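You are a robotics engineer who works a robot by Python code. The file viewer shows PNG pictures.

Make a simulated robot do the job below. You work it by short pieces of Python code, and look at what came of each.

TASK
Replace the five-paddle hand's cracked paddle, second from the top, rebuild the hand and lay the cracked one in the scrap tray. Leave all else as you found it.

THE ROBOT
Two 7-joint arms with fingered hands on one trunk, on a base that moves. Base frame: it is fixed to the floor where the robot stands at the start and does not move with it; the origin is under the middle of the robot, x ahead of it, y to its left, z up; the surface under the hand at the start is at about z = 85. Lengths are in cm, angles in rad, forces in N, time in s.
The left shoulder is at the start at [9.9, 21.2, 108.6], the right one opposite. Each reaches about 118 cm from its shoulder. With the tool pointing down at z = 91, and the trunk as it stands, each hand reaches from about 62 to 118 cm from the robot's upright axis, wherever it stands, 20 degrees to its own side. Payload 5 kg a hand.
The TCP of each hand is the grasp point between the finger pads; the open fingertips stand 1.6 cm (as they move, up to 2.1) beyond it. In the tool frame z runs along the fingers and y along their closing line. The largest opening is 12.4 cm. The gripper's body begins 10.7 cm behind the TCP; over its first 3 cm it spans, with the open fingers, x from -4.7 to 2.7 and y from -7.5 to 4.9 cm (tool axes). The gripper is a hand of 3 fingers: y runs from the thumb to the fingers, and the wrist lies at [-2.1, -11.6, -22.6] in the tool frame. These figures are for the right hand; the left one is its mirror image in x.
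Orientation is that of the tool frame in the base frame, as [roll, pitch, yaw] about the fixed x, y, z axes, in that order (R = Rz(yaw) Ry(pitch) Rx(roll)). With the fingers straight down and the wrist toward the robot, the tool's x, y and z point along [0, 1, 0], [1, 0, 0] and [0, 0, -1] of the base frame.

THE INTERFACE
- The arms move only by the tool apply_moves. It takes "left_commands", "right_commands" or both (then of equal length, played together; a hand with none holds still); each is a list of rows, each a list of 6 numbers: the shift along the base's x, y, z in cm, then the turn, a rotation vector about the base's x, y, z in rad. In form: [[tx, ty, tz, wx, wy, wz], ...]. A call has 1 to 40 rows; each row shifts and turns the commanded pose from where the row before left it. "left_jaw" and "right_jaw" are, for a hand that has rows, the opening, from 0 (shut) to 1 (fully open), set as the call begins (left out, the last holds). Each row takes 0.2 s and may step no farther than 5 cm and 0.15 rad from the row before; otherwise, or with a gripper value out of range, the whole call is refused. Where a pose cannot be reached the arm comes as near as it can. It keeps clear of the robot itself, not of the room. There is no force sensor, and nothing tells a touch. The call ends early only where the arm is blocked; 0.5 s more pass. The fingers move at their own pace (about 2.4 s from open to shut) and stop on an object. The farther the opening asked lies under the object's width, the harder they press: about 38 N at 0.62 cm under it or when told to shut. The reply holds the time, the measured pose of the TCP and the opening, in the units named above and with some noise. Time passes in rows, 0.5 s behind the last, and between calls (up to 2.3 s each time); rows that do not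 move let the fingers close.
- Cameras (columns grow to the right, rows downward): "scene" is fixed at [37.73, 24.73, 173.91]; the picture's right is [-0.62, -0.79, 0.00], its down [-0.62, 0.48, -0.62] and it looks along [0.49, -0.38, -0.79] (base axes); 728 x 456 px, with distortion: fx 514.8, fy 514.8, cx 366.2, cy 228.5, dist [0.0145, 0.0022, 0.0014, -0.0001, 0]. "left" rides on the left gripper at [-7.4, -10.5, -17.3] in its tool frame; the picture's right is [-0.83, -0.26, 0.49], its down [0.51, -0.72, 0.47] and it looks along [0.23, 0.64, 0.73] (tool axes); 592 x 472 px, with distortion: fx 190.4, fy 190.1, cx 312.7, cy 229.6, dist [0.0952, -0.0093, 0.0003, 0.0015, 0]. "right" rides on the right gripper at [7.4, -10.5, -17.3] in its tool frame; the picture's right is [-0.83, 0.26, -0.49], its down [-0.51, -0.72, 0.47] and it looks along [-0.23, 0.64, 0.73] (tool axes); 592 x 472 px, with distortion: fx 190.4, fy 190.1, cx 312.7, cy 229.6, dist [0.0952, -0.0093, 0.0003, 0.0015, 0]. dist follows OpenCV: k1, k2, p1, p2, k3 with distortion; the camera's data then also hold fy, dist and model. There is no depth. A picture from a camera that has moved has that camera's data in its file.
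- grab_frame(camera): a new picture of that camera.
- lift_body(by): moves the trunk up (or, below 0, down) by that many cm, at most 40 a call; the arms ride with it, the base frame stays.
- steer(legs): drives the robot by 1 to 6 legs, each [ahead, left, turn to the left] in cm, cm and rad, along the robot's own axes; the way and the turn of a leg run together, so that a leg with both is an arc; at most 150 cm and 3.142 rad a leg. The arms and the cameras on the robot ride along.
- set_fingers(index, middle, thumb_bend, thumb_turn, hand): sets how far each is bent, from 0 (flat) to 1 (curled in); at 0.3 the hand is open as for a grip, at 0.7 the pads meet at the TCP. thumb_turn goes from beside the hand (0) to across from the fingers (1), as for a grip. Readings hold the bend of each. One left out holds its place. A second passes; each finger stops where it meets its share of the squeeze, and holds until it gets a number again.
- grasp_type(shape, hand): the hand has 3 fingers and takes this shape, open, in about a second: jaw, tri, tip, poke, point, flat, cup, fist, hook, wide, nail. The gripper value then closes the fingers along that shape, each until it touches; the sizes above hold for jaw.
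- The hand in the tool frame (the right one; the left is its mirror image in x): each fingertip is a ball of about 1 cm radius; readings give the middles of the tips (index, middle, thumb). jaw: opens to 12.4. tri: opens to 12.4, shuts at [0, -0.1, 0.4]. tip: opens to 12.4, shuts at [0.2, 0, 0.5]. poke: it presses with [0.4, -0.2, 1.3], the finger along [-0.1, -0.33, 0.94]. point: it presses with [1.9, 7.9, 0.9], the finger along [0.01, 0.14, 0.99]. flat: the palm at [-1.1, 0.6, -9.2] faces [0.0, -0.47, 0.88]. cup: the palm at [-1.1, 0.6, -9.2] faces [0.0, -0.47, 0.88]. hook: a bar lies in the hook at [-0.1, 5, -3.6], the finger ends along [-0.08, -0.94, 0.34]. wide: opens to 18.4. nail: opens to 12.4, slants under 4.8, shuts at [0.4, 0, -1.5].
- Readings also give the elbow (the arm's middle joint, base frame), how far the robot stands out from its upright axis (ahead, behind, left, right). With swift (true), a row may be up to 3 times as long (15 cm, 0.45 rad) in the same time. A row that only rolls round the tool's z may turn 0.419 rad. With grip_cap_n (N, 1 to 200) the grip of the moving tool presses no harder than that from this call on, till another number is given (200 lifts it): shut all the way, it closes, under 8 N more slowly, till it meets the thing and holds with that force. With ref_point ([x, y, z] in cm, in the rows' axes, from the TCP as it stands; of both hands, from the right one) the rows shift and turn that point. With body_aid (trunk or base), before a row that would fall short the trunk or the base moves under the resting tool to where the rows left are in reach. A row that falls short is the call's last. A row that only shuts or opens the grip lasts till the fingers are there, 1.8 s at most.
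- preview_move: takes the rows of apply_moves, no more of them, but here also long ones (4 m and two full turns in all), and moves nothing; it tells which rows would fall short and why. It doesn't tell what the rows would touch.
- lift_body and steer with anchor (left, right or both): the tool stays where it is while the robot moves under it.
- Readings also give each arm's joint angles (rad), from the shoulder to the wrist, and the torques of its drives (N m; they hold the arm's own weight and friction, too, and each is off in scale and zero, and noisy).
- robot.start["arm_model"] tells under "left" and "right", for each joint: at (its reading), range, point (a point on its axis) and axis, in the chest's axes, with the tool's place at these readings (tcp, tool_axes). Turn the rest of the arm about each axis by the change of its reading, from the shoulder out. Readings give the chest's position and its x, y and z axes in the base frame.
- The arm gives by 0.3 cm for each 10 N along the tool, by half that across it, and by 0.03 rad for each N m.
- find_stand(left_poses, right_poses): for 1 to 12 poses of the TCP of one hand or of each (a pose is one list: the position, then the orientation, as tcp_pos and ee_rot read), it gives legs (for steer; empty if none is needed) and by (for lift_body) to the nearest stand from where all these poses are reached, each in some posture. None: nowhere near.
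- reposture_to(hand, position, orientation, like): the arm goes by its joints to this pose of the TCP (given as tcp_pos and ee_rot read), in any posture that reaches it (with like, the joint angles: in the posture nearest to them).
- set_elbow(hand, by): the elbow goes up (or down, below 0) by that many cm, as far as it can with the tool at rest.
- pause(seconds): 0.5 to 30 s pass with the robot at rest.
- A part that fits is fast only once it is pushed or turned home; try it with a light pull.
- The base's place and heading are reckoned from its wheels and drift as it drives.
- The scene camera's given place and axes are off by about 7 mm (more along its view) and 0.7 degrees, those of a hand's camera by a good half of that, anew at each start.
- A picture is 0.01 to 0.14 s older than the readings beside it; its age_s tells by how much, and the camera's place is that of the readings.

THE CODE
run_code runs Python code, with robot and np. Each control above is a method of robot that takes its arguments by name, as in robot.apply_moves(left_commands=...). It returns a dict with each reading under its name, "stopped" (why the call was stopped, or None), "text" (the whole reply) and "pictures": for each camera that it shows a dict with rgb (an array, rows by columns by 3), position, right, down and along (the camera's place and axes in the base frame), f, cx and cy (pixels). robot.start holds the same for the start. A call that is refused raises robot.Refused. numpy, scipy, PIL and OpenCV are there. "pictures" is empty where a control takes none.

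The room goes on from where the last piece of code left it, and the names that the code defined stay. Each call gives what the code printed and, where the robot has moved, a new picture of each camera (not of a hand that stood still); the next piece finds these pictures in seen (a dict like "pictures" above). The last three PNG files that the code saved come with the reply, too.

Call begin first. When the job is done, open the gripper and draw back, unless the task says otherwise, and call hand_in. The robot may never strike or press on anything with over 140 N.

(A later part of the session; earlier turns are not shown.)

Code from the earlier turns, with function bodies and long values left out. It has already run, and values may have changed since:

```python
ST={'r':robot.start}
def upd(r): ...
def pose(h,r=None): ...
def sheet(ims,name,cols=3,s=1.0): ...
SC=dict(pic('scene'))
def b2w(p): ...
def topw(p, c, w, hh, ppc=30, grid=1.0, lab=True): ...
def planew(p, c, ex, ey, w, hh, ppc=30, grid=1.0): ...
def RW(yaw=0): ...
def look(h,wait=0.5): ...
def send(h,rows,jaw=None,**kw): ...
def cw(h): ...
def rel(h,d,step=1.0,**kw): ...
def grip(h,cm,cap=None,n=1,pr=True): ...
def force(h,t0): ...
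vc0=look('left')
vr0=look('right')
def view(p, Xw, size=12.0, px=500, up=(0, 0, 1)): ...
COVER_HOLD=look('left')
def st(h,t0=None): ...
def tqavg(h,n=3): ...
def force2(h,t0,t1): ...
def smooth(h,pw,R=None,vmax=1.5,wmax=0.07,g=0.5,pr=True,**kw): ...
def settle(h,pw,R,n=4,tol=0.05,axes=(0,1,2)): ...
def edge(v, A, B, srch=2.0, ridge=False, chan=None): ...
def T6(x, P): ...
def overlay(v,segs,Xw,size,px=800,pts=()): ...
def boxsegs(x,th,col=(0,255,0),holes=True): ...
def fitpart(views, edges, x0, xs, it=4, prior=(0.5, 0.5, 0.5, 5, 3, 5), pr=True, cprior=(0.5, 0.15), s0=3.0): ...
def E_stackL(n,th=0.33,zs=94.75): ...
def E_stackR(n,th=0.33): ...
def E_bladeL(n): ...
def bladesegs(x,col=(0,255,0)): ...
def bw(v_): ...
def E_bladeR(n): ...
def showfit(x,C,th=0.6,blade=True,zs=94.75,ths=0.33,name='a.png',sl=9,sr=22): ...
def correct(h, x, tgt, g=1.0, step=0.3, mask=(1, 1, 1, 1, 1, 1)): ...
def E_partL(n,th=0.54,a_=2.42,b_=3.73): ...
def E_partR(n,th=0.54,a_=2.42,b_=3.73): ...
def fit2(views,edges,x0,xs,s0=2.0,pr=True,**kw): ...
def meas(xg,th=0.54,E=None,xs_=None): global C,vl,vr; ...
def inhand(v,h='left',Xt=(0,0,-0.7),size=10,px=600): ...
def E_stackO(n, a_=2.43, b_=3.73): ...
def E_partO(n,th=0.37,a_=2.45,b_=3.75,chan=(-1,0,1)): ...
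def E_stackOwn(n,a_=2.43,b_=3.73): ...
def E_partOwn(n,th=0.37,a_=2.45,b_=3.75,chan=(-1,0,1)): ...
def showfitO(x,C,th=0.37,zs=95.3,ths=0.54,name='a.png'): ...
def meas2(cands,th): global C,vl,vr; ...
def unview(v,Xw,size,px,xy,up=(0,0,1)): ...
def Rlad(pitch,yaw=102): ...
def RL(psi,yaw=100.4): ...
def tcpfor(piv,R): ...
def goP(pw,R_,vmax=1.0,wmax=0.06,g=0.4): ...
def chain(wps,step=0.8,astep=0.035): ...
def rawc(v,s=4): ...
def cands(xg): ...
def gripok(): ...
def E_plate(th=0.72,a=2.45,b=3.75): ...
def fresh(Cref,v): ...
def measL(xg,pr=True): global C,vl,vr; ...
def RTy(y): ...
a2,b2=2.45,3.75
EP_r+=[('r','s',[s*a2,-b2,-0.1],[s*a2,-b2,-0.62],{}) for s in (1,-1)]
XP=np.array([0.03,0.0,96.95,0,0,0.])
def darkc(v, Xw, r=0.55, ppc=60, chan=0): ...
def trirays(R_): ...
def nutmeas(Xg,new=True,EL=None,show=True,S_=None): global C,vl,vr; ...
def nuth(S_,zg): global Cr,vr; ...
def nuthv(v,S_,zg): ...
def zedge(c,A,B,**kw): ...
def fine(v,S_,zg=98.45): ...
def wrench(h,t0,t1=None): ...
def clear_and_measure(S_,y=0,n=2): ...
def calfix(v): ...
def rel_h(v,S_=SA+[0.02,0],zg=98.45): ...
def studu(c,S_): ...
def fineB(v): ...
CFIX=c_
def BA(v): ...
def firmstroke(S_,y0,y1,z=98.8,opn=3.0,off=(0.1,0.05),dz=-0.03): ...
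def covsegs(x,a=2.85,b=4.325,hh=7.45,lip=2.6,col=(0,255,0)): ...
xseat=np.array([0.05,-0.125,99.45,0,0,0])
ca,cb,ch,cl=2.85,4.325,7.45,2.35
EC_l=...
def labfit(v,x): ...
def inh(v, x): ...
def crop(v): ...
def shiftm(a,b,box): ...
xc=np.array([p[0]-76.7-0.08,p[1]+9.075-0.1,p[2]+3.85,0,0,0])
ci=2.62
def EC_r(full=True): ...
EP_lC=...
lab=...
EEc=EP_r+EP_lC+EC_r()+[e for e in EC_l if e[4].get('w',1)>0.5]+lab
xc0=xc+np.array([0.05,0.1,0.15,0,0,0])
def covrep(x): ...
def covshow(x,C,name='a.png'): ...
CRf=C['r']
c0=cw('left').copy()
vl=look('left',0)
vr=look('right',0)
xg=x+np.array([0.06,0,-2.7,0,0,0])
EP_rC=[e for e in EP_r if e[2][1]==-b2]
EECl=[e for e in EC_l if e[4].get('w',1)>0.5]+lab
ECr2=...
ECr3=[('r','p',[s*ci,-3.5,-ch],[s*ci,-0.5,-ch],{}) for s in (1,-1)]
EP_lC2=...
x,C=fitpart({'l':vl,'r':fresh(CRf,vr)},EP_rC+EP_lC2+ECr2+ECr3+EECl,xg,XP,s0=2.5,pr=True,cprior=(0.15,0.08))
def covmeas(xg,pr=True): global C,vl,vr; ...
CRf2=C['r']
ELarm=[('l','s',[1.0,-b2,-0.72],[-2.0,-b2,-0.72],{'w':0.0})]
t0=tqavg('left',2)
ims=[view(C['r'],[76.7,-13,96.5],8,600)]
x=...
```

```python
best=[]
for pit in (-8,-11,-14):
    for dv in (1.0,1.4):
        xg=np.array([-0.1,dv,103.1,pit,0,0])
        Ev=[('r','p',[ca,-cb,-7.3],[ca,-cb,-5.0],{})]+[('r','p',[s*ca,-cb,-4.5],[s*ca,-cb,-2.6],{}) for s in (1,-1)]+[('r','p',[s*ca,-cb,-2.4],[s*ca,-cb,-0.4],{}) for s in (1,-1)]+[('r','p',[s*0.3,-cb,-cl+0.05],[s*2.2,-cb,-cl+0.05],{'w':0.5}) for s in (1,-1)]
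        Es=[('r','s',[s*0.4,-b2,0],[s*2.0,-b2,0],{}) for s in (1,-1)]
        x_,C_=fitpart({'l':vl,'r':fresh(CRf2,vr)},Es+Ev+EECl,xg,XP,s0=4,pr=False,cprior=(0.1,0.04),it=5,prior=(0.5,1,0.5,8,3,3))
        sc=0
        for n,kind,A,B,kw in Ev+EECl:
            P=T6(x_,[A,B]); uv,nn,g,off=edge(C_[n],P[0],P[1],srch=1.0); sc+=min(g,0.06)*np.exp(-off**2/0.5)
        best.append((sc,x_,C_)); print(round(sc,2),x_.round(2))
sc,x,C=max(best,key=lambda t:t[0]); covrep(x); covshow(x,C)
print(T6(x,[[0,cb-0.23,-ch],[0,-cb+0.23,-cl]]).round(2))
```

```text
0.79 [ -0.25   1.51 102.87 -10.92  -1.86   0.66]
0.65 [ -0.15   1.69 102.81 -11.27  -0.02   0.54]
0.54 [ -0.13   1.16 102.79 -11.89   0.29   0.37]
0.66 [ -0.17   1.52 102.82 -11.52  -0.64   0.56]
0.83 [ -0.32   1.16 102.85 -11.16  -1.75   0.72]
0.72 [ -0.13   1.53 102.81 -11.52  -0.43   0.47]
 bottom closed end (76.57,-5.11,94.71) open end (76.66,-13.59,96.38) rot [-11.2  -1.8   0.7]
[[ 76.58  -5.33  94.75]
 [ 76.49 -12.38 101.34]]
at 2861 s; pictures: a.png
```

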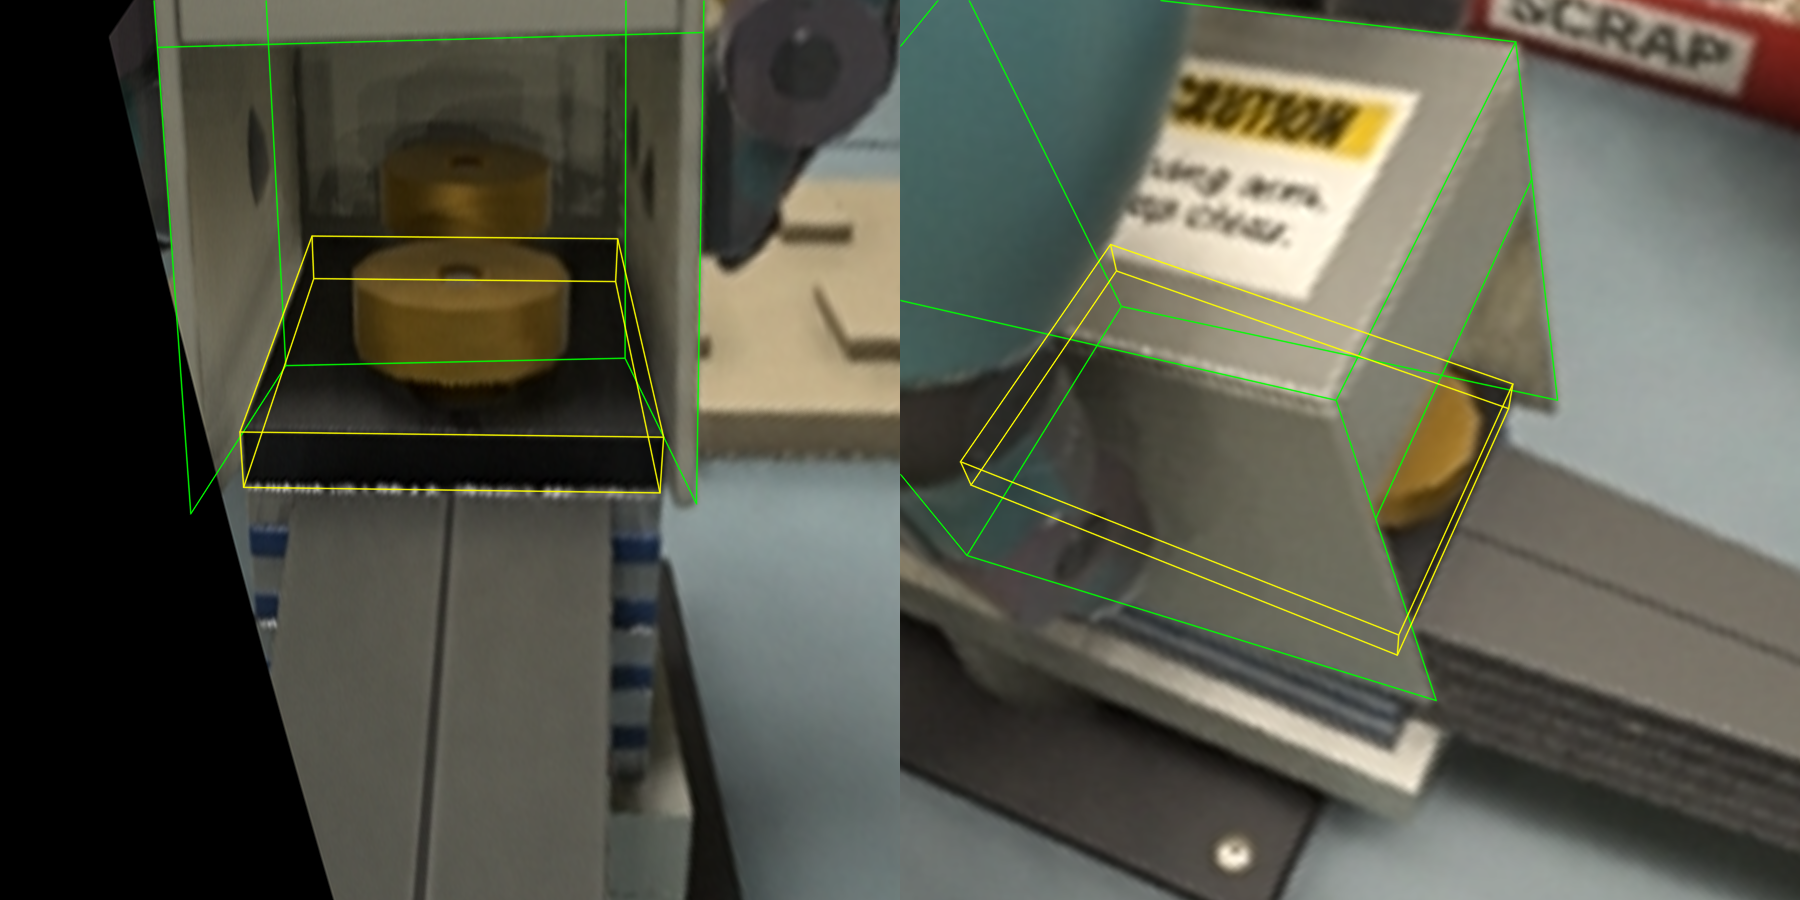

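```python
def covmeas2(xg,pits=(0,)):
    global vl,vr,C
    vl=look('left',0.5); vr=look('right',0); best=[]
    Ev=[('r','p',[ca,-cb,-6.0],[ca,-cb,-4.5],{'w':0.6})]+[('r','p',[s*ca,-cb,-4.0],[s*ca,-cb,-2.6],{'w':0.6}) for s in (1,-1)]+[('r','p',[s*ca,-cb,-2.4],[s*ca,-cb,-0.4],{}) for s in (1,-1)]+[('r','p',[s*0.3,-cb,-cl+0.05],[s*2.2,-cb,-cl+0.05],{'w':0.5}) for s in (1,-1)]
    Es=[('r','s',[s*0.4,-b2,-0.72],[s*2.0,-b2,-0.72],{'w':0.0}) for s in (1,-1)]
    for dp in pits:
        x0=xg+np.array([0,-np.radians(dp)*3.9,0,dp,0,0])
        x_,C_=fitpart({'l':vl,'r':fresh(CRf2,vr)},Es+Ev+EECl,x0,XP,s0=4,pr=False,cprior=(0.1,0.04),it=5,prior=(0.5,1,0.5,8,3,3))
        sc=0
        for n,kind,A,B,kw in Ev+EECl:
            P=T6(x_,[A,B]); uv,nn,g,off=edge(C_[n],P[0],P[1],srch=1.0); sc+=min(g,0.06)*np.exp(-off**2/0.5)
        best.append((sc,x_,C_))
    sc,x_,C=max(best,key=lambda t:t[0]); print(round(sc,2),x_.round(2),end=''); covrep(x_); return x_
rel('left',[0.15,-0.55,-0.4],step=0.08,pr=False); st('left',t0)
x=covmeas2(np.array([0,0.0,102.5,-3,0,0]),(-6,-3,0,3)); covshow(x,C)
```

```text
t 2865.0 tcp [76.7  -9.14 99.15] open 4.71 tips [[80.08, -10.31, 98.66], [80.17, -7.96, 98.78], [73.1, -9.17, 98.67]] [0.5 0.2 0.2]
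0.83 [ -0.12   0.1  102.6   -3.38  -0.22   0.59] bottom closed end (76.56,-5.09,94.91) open end (76.65,-13.73,95.42) rot [-3.4 -0.2  0.6]
at 2867 s; pictures: scene, left, a.png
```

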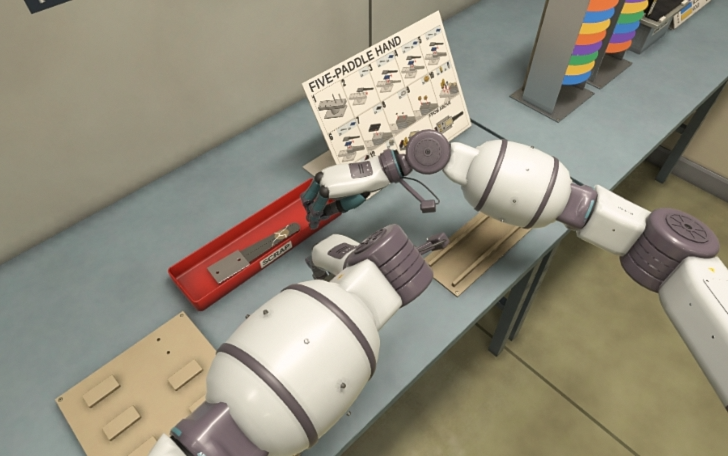

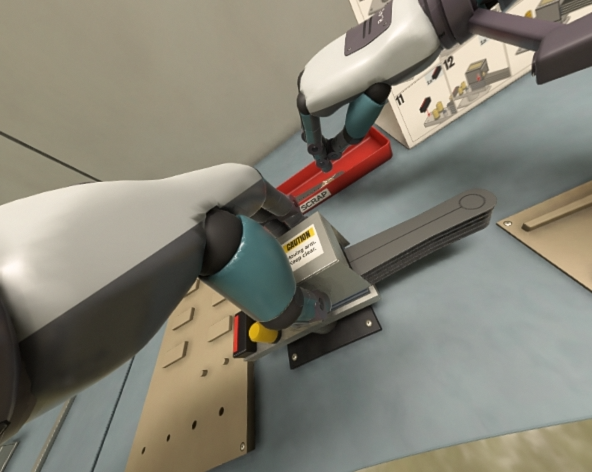

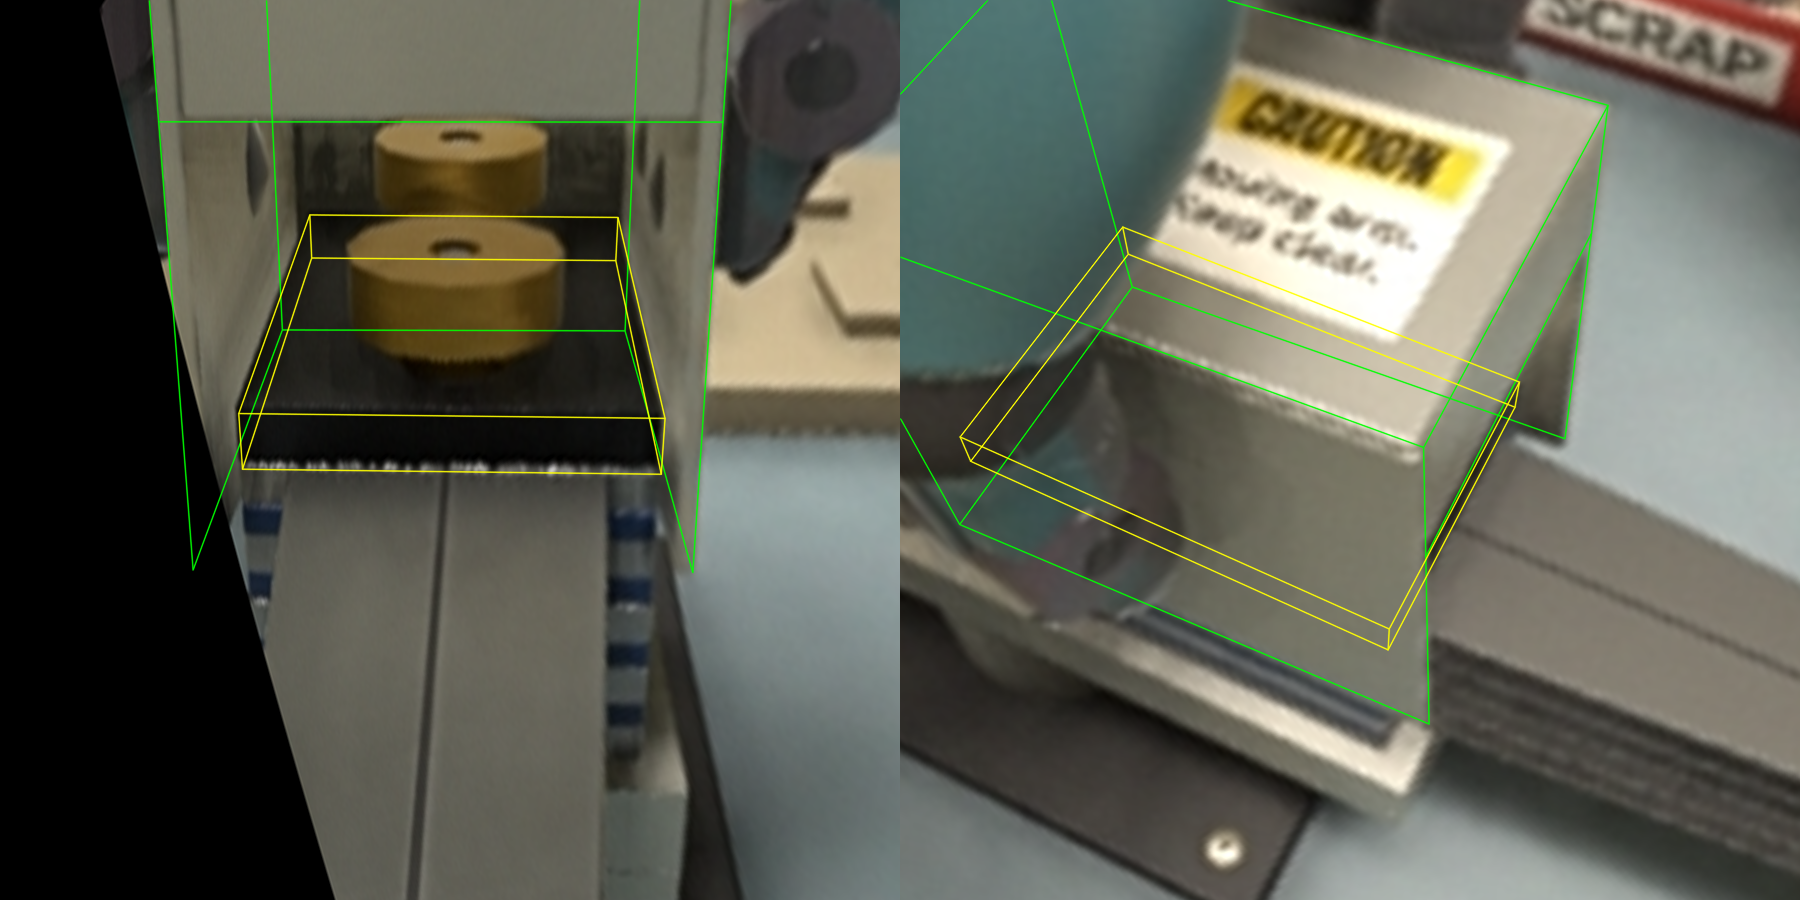

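```python
ims=[]
for d in ([0.08,-0.08,-0.9],[0,0,-0.9],[0,0,-0.6]):
    rel('left',d,step=0.15,pr=False); 
    x=covmeas2(x+np.array([*d,0,0,0]),(-2,0,2)); st('left',t0); ims.append(view(C['r'],[76.7,-13,96.5],9,600))
    if force('left',t0)[2]>3: break
covshow(x,C); sheet(ims,'b.png',3)
```

```text
0.74 [ -0.06   0.33 101.6   -3.19   0.62   0.81] bottom closed end (76.50,-4.84,93.92) open end (76.63,-13.48,94.40) rot [-3.2  0.6  0.8]
  t 2871.7 tcp [76.82 -9.08 98.25] open 4.71 tips [[80.2, -10.25, 97.76], [80.29, -7.9, 97.88], [73.22, -9.11, 97.77]] [ 0.1 -0.9 -0.8]
0.59 [  0.15   0.17 101.08  -4.3    4.64   1.67] bottom closed end (76.12,-5.16,93.35) open end (76.40,-13.78,93.99) rot [-4.3  4.6  1.7]
  t 2877.1 tcp [76.88 -9.25 97.93] open 4.96 tips [[80.29, -10.43, 97.57], [80.42, -7.93, 97.56], [73.35, -9.25, 97.52]] [ 3.6 -2.8 12.4]
at 2878 s; pictures: scene, left, a.png, b.png
```

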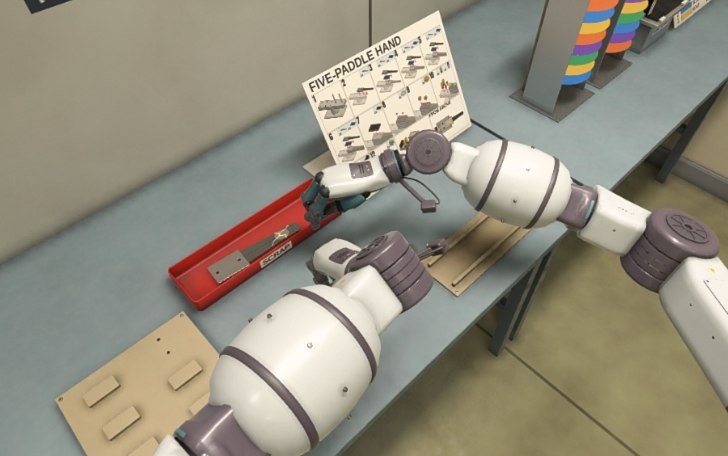

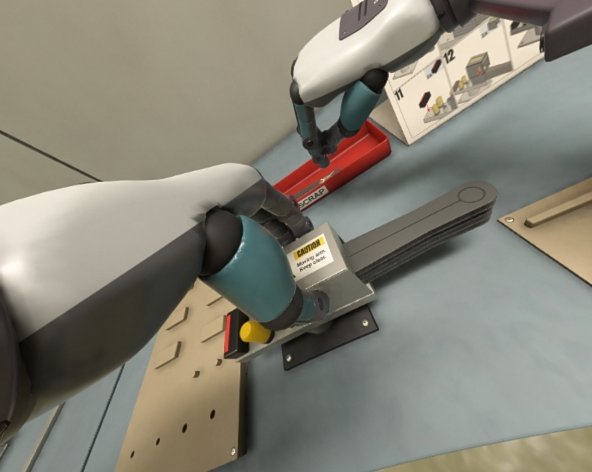

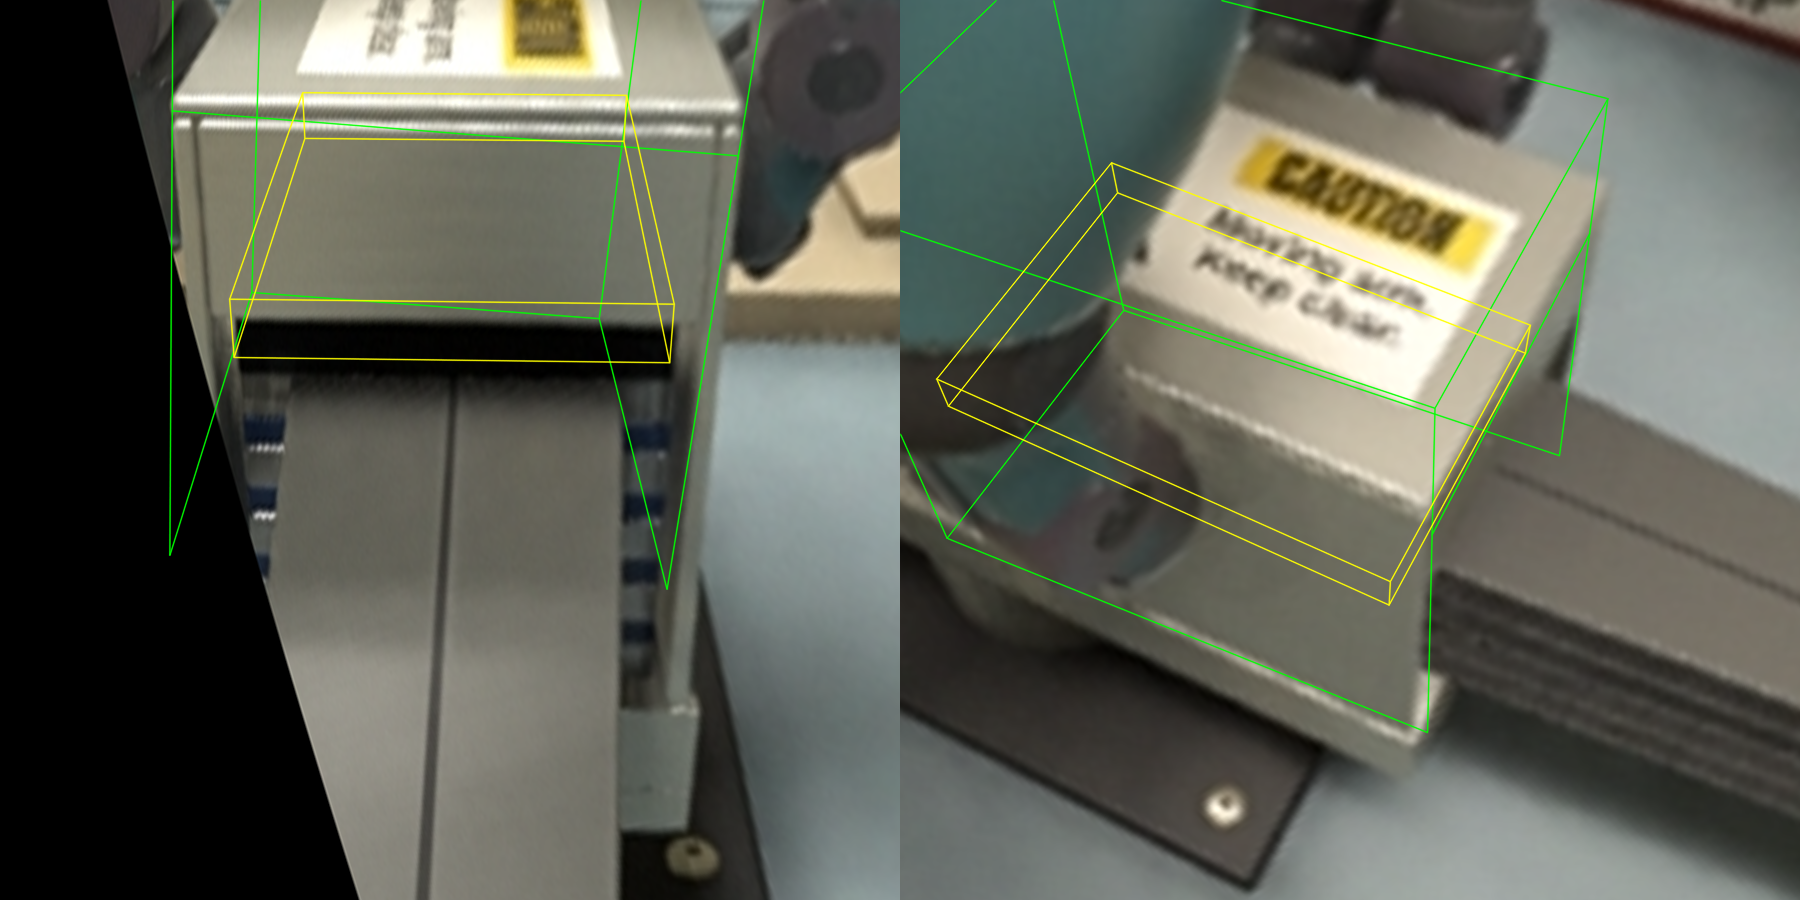

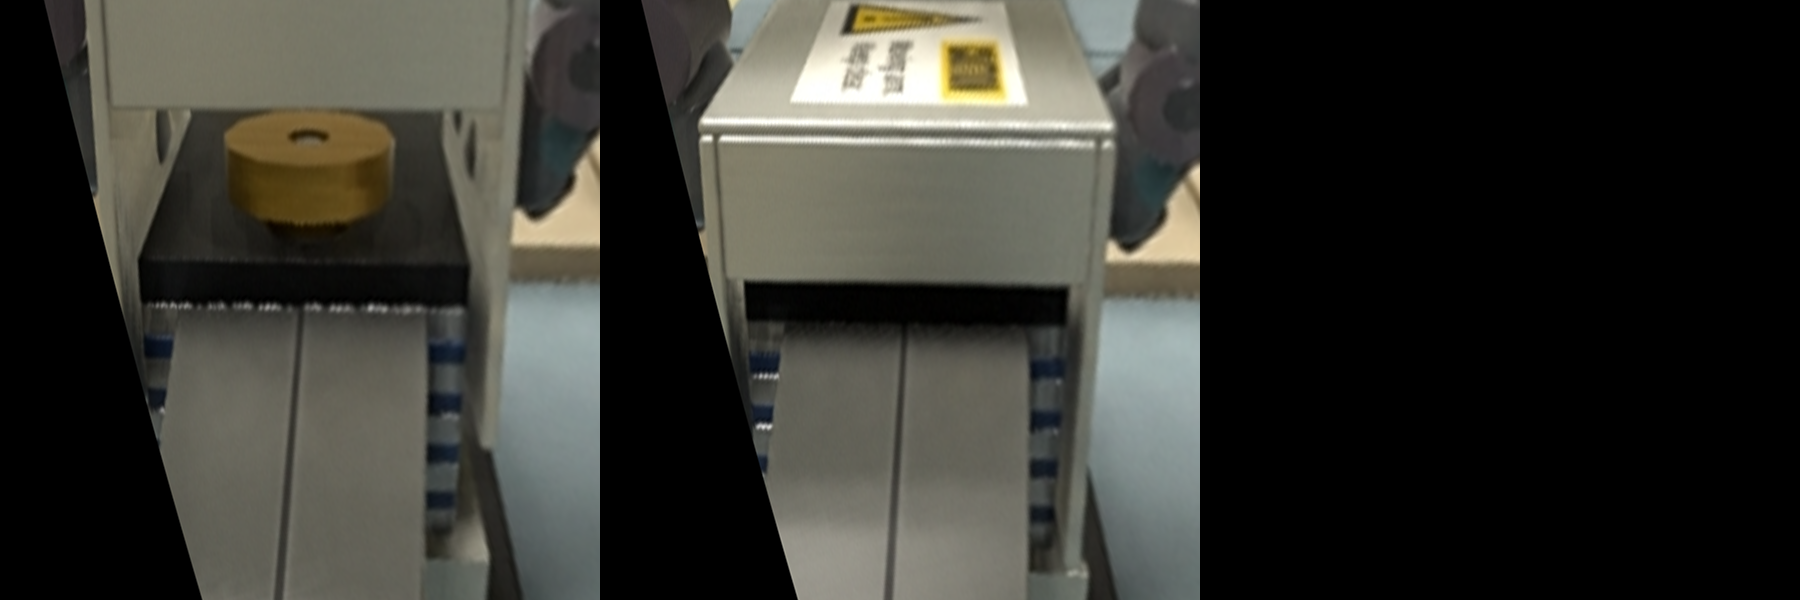

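```python
rel('left',[0,0,0.45],step=0.15,pr=False); st('left',t0)
grip('left',7.5,cap=200,pr=False); st('left',t0)
smooth('left',[76.79,-9.02,108.68],RW(0),vmax=1.5)
vl=look('left',0.5); vr=look('right',0)
sheet([overlay(COVER_HOLD,covsegs(xseat,lip=cl),[76.75,-9.2,96],14,620),overlay(vl,covsegs(xseat,lip=cl),[76.75,-9.2,96],14,620),overlay(vr,covsegs(xseat,lip=cl)+boxsegs(XP,0.72,(255,255,0),False),[76.75,-13,96],10,620)],'b.png',3)
```

```text
t 2882.6 tcp [76.84 -9.28 98.  ] open 4.67 tips [[80.15, -10.53, 97.6], [80.28, -7.94, 97.52], [73.39, -9.21, 97.47]] [ 1.8 -3.1  4.2]
  t 2884.6 tcp [76.83 -9.26 97.86] open 7.44 tips [[81.51, -10.49, 97.48], [81.57, -8.04, 97.55], [72.07, -9.31, 97.35]] [ 0.5 -0.5 -0.1]
left t 2888.4 W [ 76.66  -9.05 108.56] rv [0.23 0.09 0.04] open 7.44 stop None
at 2890 s; pictures: scene, left, b.png
```

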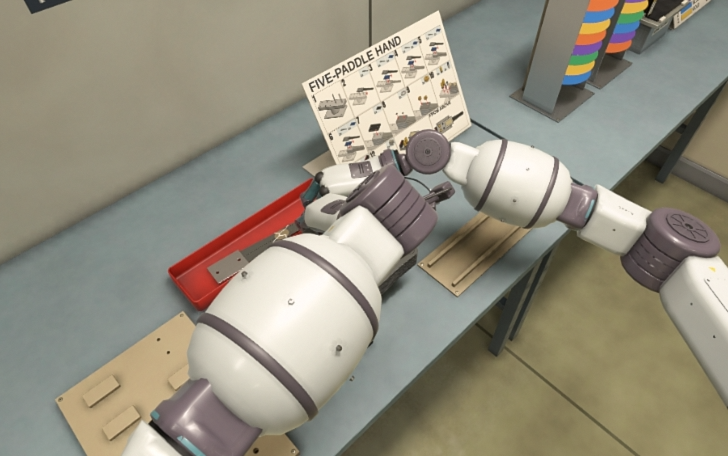

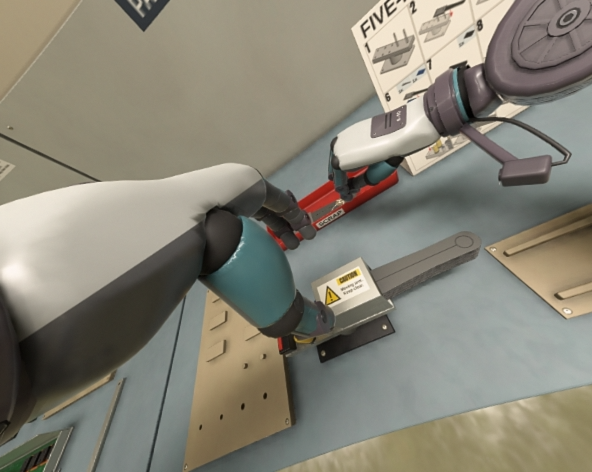

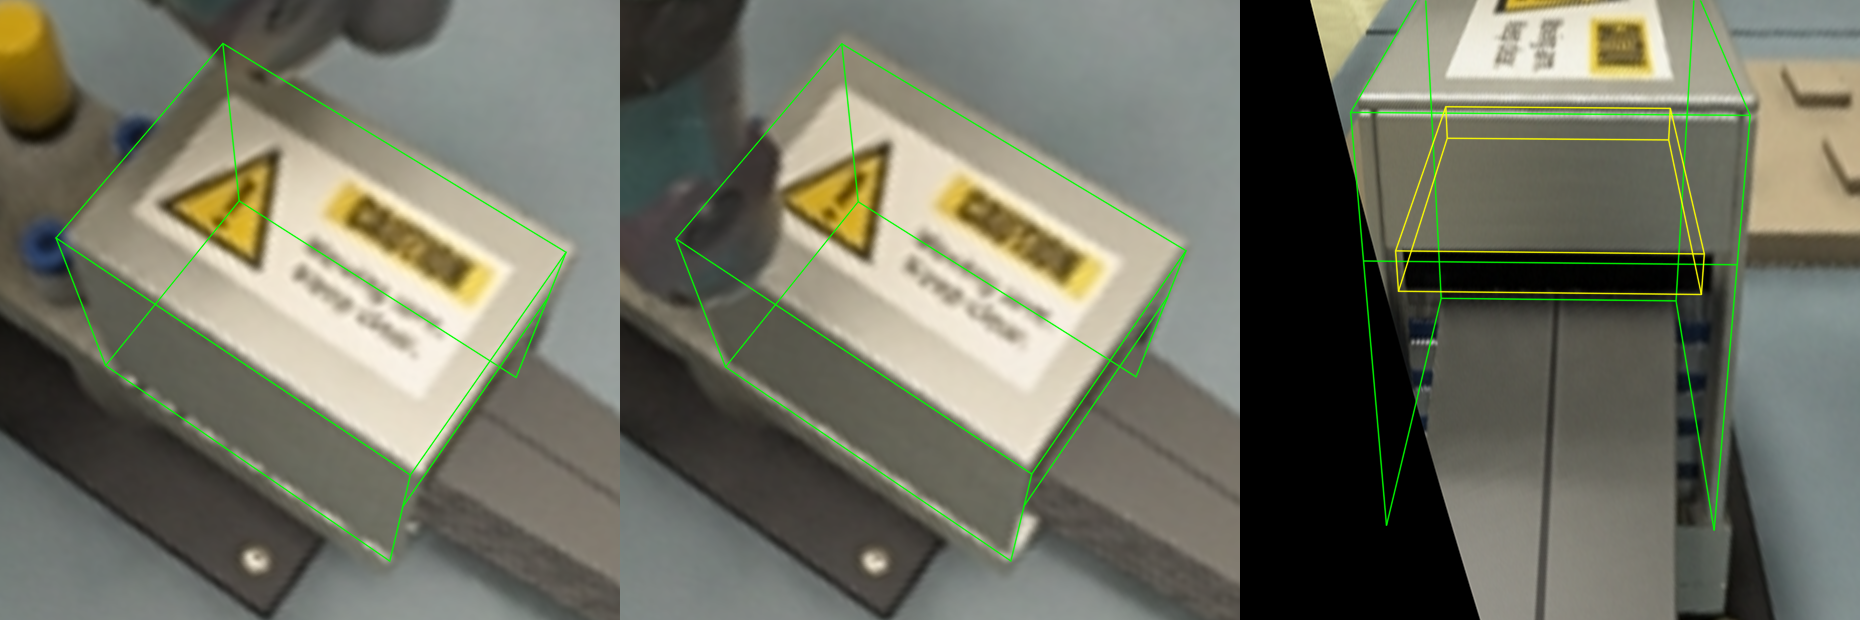

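```python
f=lambda v:topw(v,[75,-12.5,92.0],5,5,120,grid=0.5)
g=lambda v:planew(v,[73.88,-9.5,93.5],[0,-1,0],[0,0,-1],12,6,50,1.0)
sheet([f(vc0),f(COVER_HOLD),f(vl)],'a.png',3)
sheet([g(vc0),g(COVER_HOLD),g(vl),g(vr0),g(SC)],'b.png',3)
```

```text
at 2890 s; pictures: a.png, b.png
```

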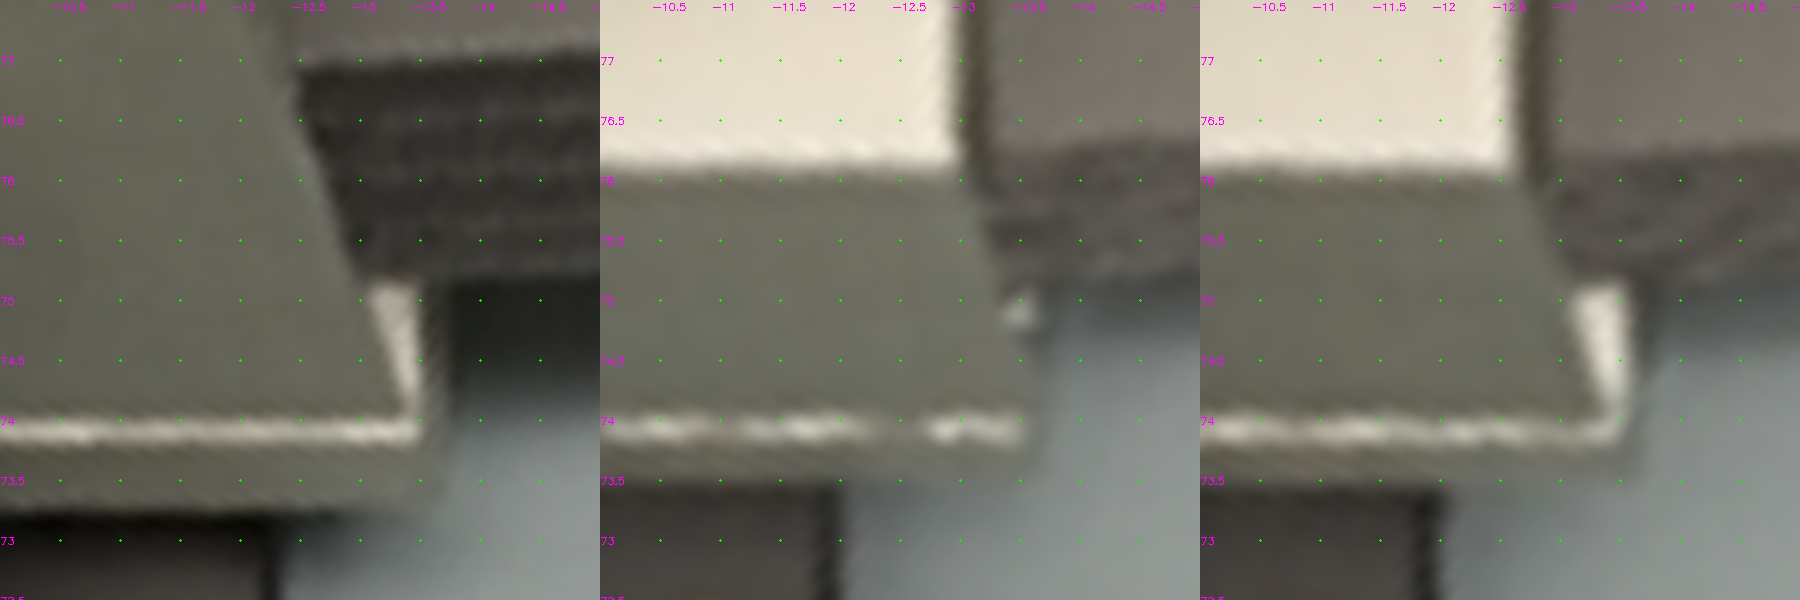

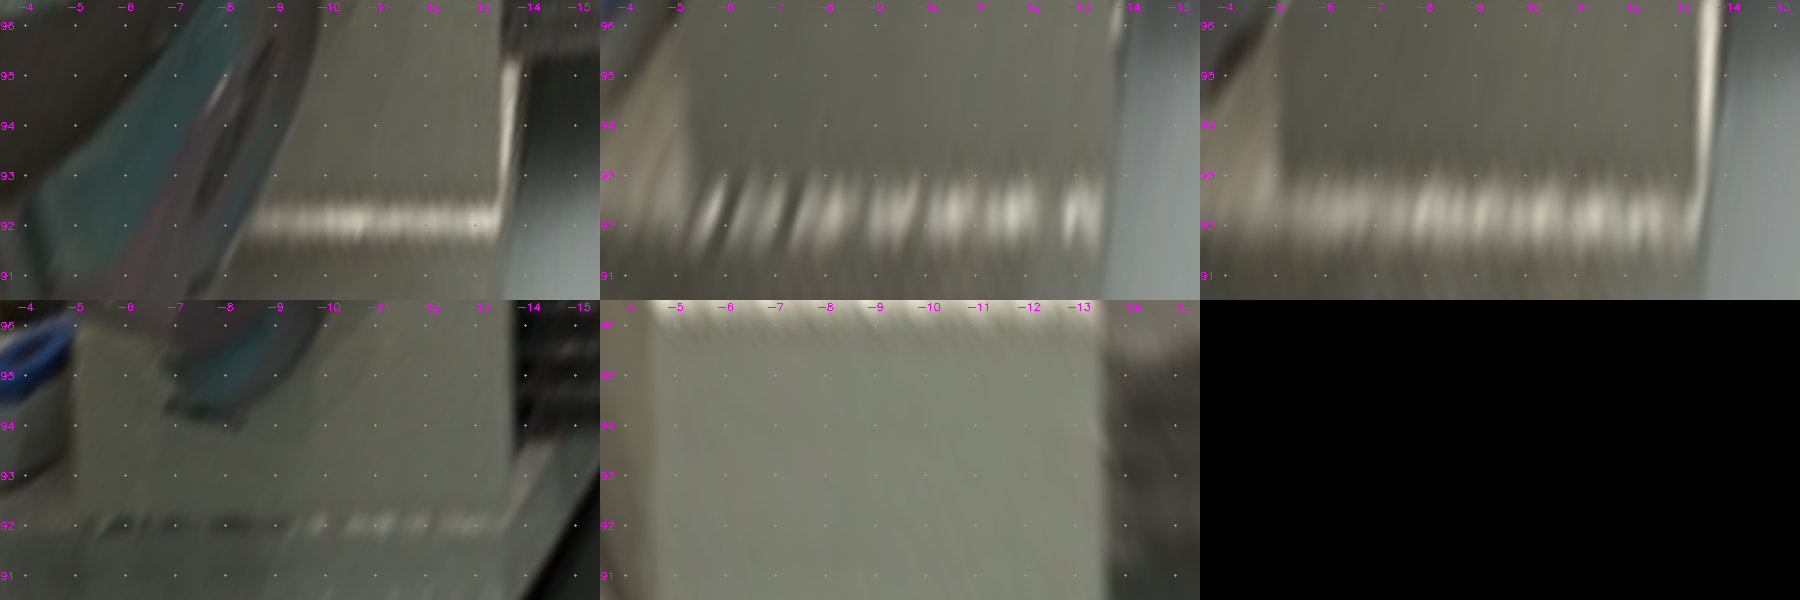

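```python
vpre=vr
def covz(v):
    c=fresh(CFIX,v)
    lip=np.mean([zedge(c,[76.75+s*.4,-13.5,97.2],[76.75+s*2.0,-13.5,97.2]) for s in (1,-1)])
    pl=np.mean([zedge(c,[76.75+s*.4,-12.83,96.21],[76.75+s*1.6,-12.83,96.21]) for s in (1,-1)])
    return round(float(lip),3),round(float(pl),3),round(float(lip-pl),3)
print(covz(vpre))
grip('left',2.6,pr=False)
smooth('left',[76.75,-9.15,101.7],RTy(0),vmax=1.2); t0=tqavg('left',2); st('left',t0)
for i in range(12):
    rel('left',[0,0,-0.2],step=0.1,pr=False); v=look('right',0.5); f=force('left',t0); print(b2w(pose('left')[0]).round(2),ST['r']['left_opening'],f,covz(v))
    if f[2]>19 or ST['r']['stopped'] or b2w(pose('left')[0])[2]<100.5: break
sheet([view(fresh(CFIX,v),[76.7,-11,98],12,800)],'b.png',1)
```

```text
(97.222, 96.215, 1.007)
left t 2897.3 W [ 76.73  -9.09 101.76] rv [ 0.11 -1.41 -0.02] open 2.77 stop None
  t 2898.9 tcp [ 76.73  -9.09 101.76] open 2.77 tips [[78.94, -10.22, 101.33], [79.09, -7.88, 101.39], [74.34, -9.12, 101.39]] [-0.5  0.3 -0.1]
[ 76.82  -9.03 101.58] 2.77 [-0.2 -0.2 -0.8] (97.222, 96.211, 1.011)
[ 76.88  -9.16 101.35] 2.63 [-0.1 -0.   1.2] (97.22, 96.213, 1.007)
[ 76.79  -9.06 101.43] 2.72 [ 1.1 -0.3  3.6] (97.199, 96.198, 1.001)
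[ 76.78  -9.05 101.41] 2.76 [0.6 0.5 7.2] (97.178, 96.171, 1.008)
[ 76.77  -9.02 101.42] 2.7 [ 0.7  0.5 12.8] (97.149, 96.152, 0.997)
[ 76.74  -9.11 101.32] 2.94 [ 3.4 -1.4 13.6] (97.115, 96.109, 1.005)
[ 76.69  -9.02 101.3 ] 2.56 [ 1.6  1.  19.6] (97.108, 96.108, 1.0)
at 2916 s; pictures: scene, left, b.png
```

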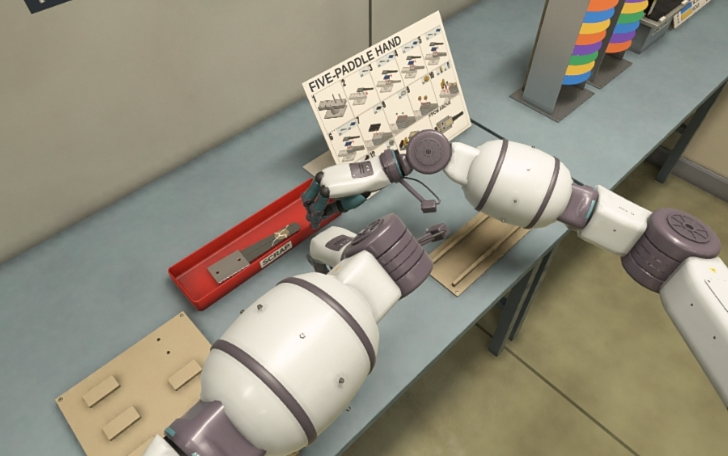

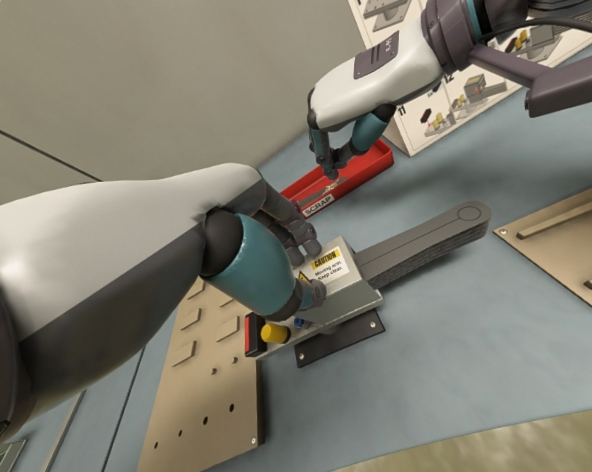

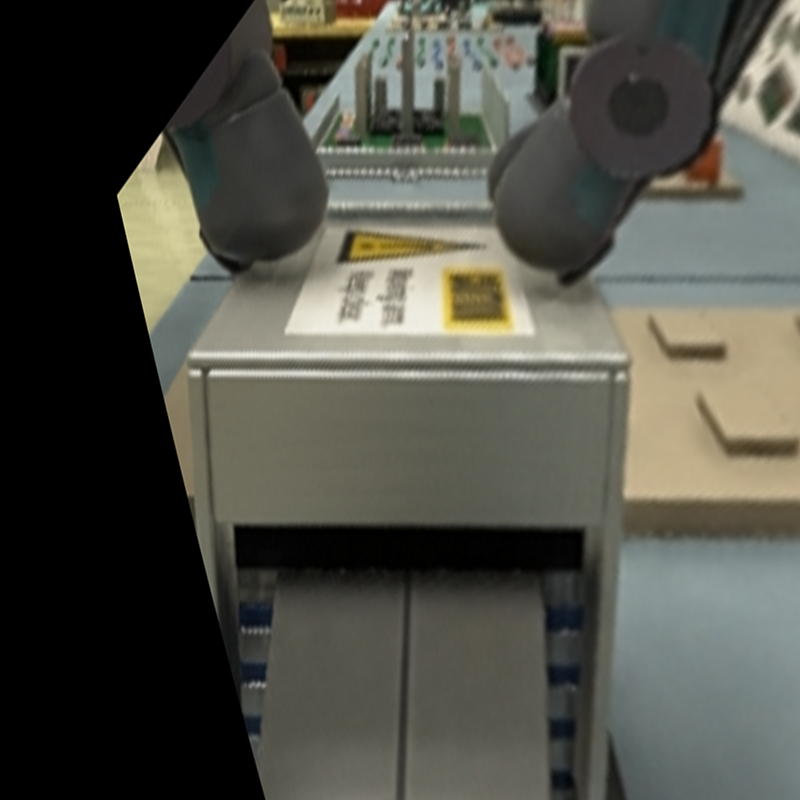

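```python
rel('left',[0,0,3.0],step=0.5,pr=False)
print(covz(look('right',0.5)))
grip('left',7.4,pr=False)
smooth('left',[76.75,-9.2,96.6],RTy(0),vmax=1.0); settle('left',[76.75,-9.2,96.6],RTy(0),n=2)
t0=tqavg('left',3); st('left',t0)
grip('left',4.9,cap=3,pr=False); send('left',[[0]*6]*2,grip_cap_n=4); t1=tqavg('left',2); st('left'); print(force2('left',t0,t1),covz(look('right',0)))
for i in range(5):
    rel('left',[0,0,0.1],step=0.05,pr=False); t1=tqavg('left',2); v=look('right',0); f=force2('left',t0,t1); cz=covz(v)
    print(cw('left').round(2),b2w(pose('left')[0]).round(2),ST['r']['left_opening'],f,cz)
    if f[2]<-2.8 or cz[2]>1.08: break
sheet([view(fresh(CFIX,v),[76.7,-11,96.5],12,800)],'b.png',1)
```

```text
(97.208, 96.203, 1.005)
left t 2926.7 W [76.7  -9.11 96.51] rv [-0.06 -1.64  0.04] open 7.16 stop None
  t 2931.4 tcp [76.7  -9.21 96.57] open 7.16 tips [[81.32, -10.45, 96.21], [81.32, -8.0, 96.26], [71.92, -9.19, 96.03]] [-0.6 -0.2  0.5]
  t 2935.4 tcp [76.69 -9.26 96.66] open 5.52 tips [[80.43, -10.6, 96.23], [80.52, -8.08, 96.3], [72.94, -9.36, 96.17]] 
[2.  0.1 0.2] (97.237, 96.234, 1.003)
[76.76 -9.22 96.72] [76.7  -9.22 96.69] 5.5 [ 2.9 -1.6 -1.5] (97.253, 96.25, 1.003)
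[76.76 -9.22 96.82] [76.8  -9.1  96.83] 5.49 [ 1.1 -1.  -2.4] (97.248, 96.24, 1.008)
[76.76 -9.22 96.92] [76.75 -9.22 96.84] 5.49 [ 0.5  2.3 -1.8] (97.244, 96.231, 1.013)
[76.76 -9.22 97.02] [76.76 -9.18 96.87] 5.49 [ 2.  -1.5 -3.3] (97.262, 96.256, 1.006)
at 2948 s; pictures: scene, left, b.png
```

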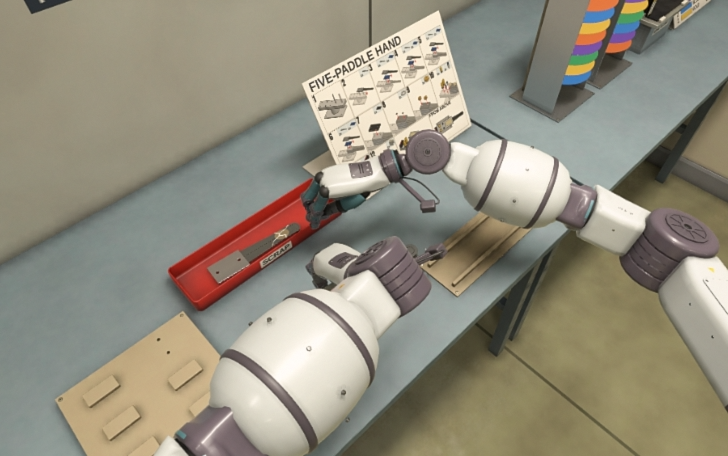

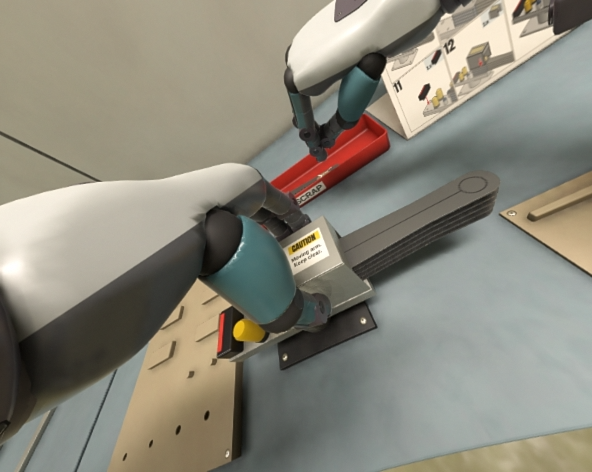

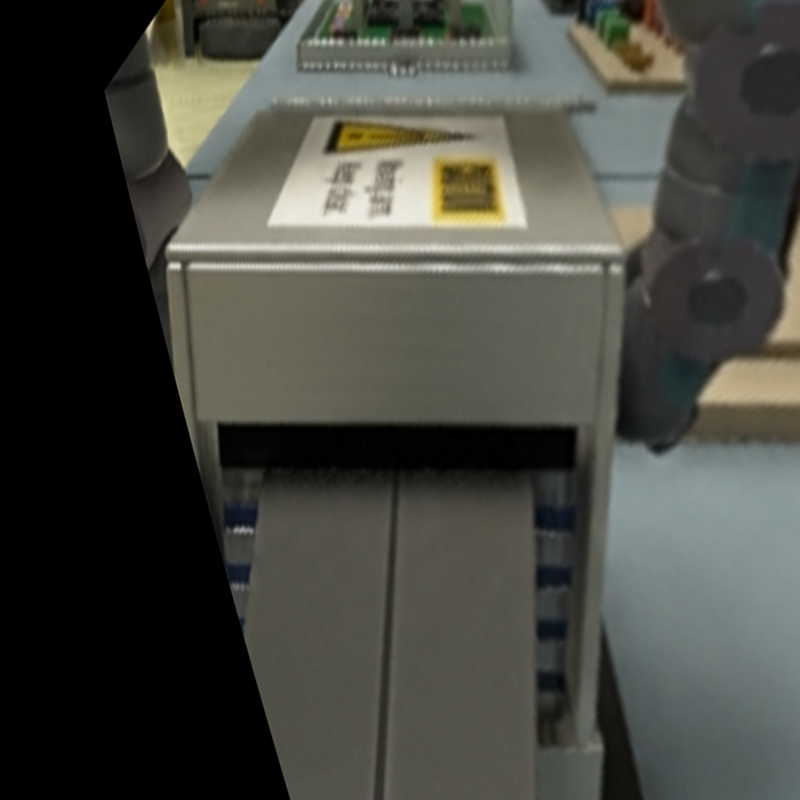

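```python
for i in range(2):
    rel('left',[0,0,0.1],step=0.05,pr=False); t1=tqavg('left',2); v=look('right',0); f=force2('left',t0,t1); cz=covz(v)
    print(cw('left').round(2),b2w(pose('left')[0]).round(2),ST['r']['left_opening'],f,cz)
    if f[2]<-4.2 or cz[2]>1.08: break
rel('left',[0,0,-0.3],step=0.1,pr=False)
grip('left',7.5,cap=200,pr=False); st('left',t0); print(covz(look('right',0.5)))
smooth('left',[76.75,-9.1,104],RW(0),vmax=1.5)
print(covz(look('right',0.5)))
```

```text
[76.76 -9.22 97.12] [76.78 -9.27 96.94] 5.53 [ 1.1  0.4 -2.6] (97.245, 96.236, 1.009)
[76.76 -9.22 97.22] [76.82 -9.2  97.01] 5.56 [ 0.   0.1 -2.5] (97.242, 96.234, 1.008)
  t 2961.7 tcp [76.72 -9.32 96.84] open 7.11 tips [[81.45, -10.62, 96.59], [81.45, -8.13, 96.41], [71.88, -9.29, 96.36]] [ 1.5 -0.7  0.7]
(97.22, 96.215, 1.005)
left t 2966.2 W [ 76.76  -9.18 103.93] rv [-0.11 -0.38 -0.02] open 7.12 stop None
(97.221, 96.213, 1.008)
at 2968 s; pictures: scene, left
```

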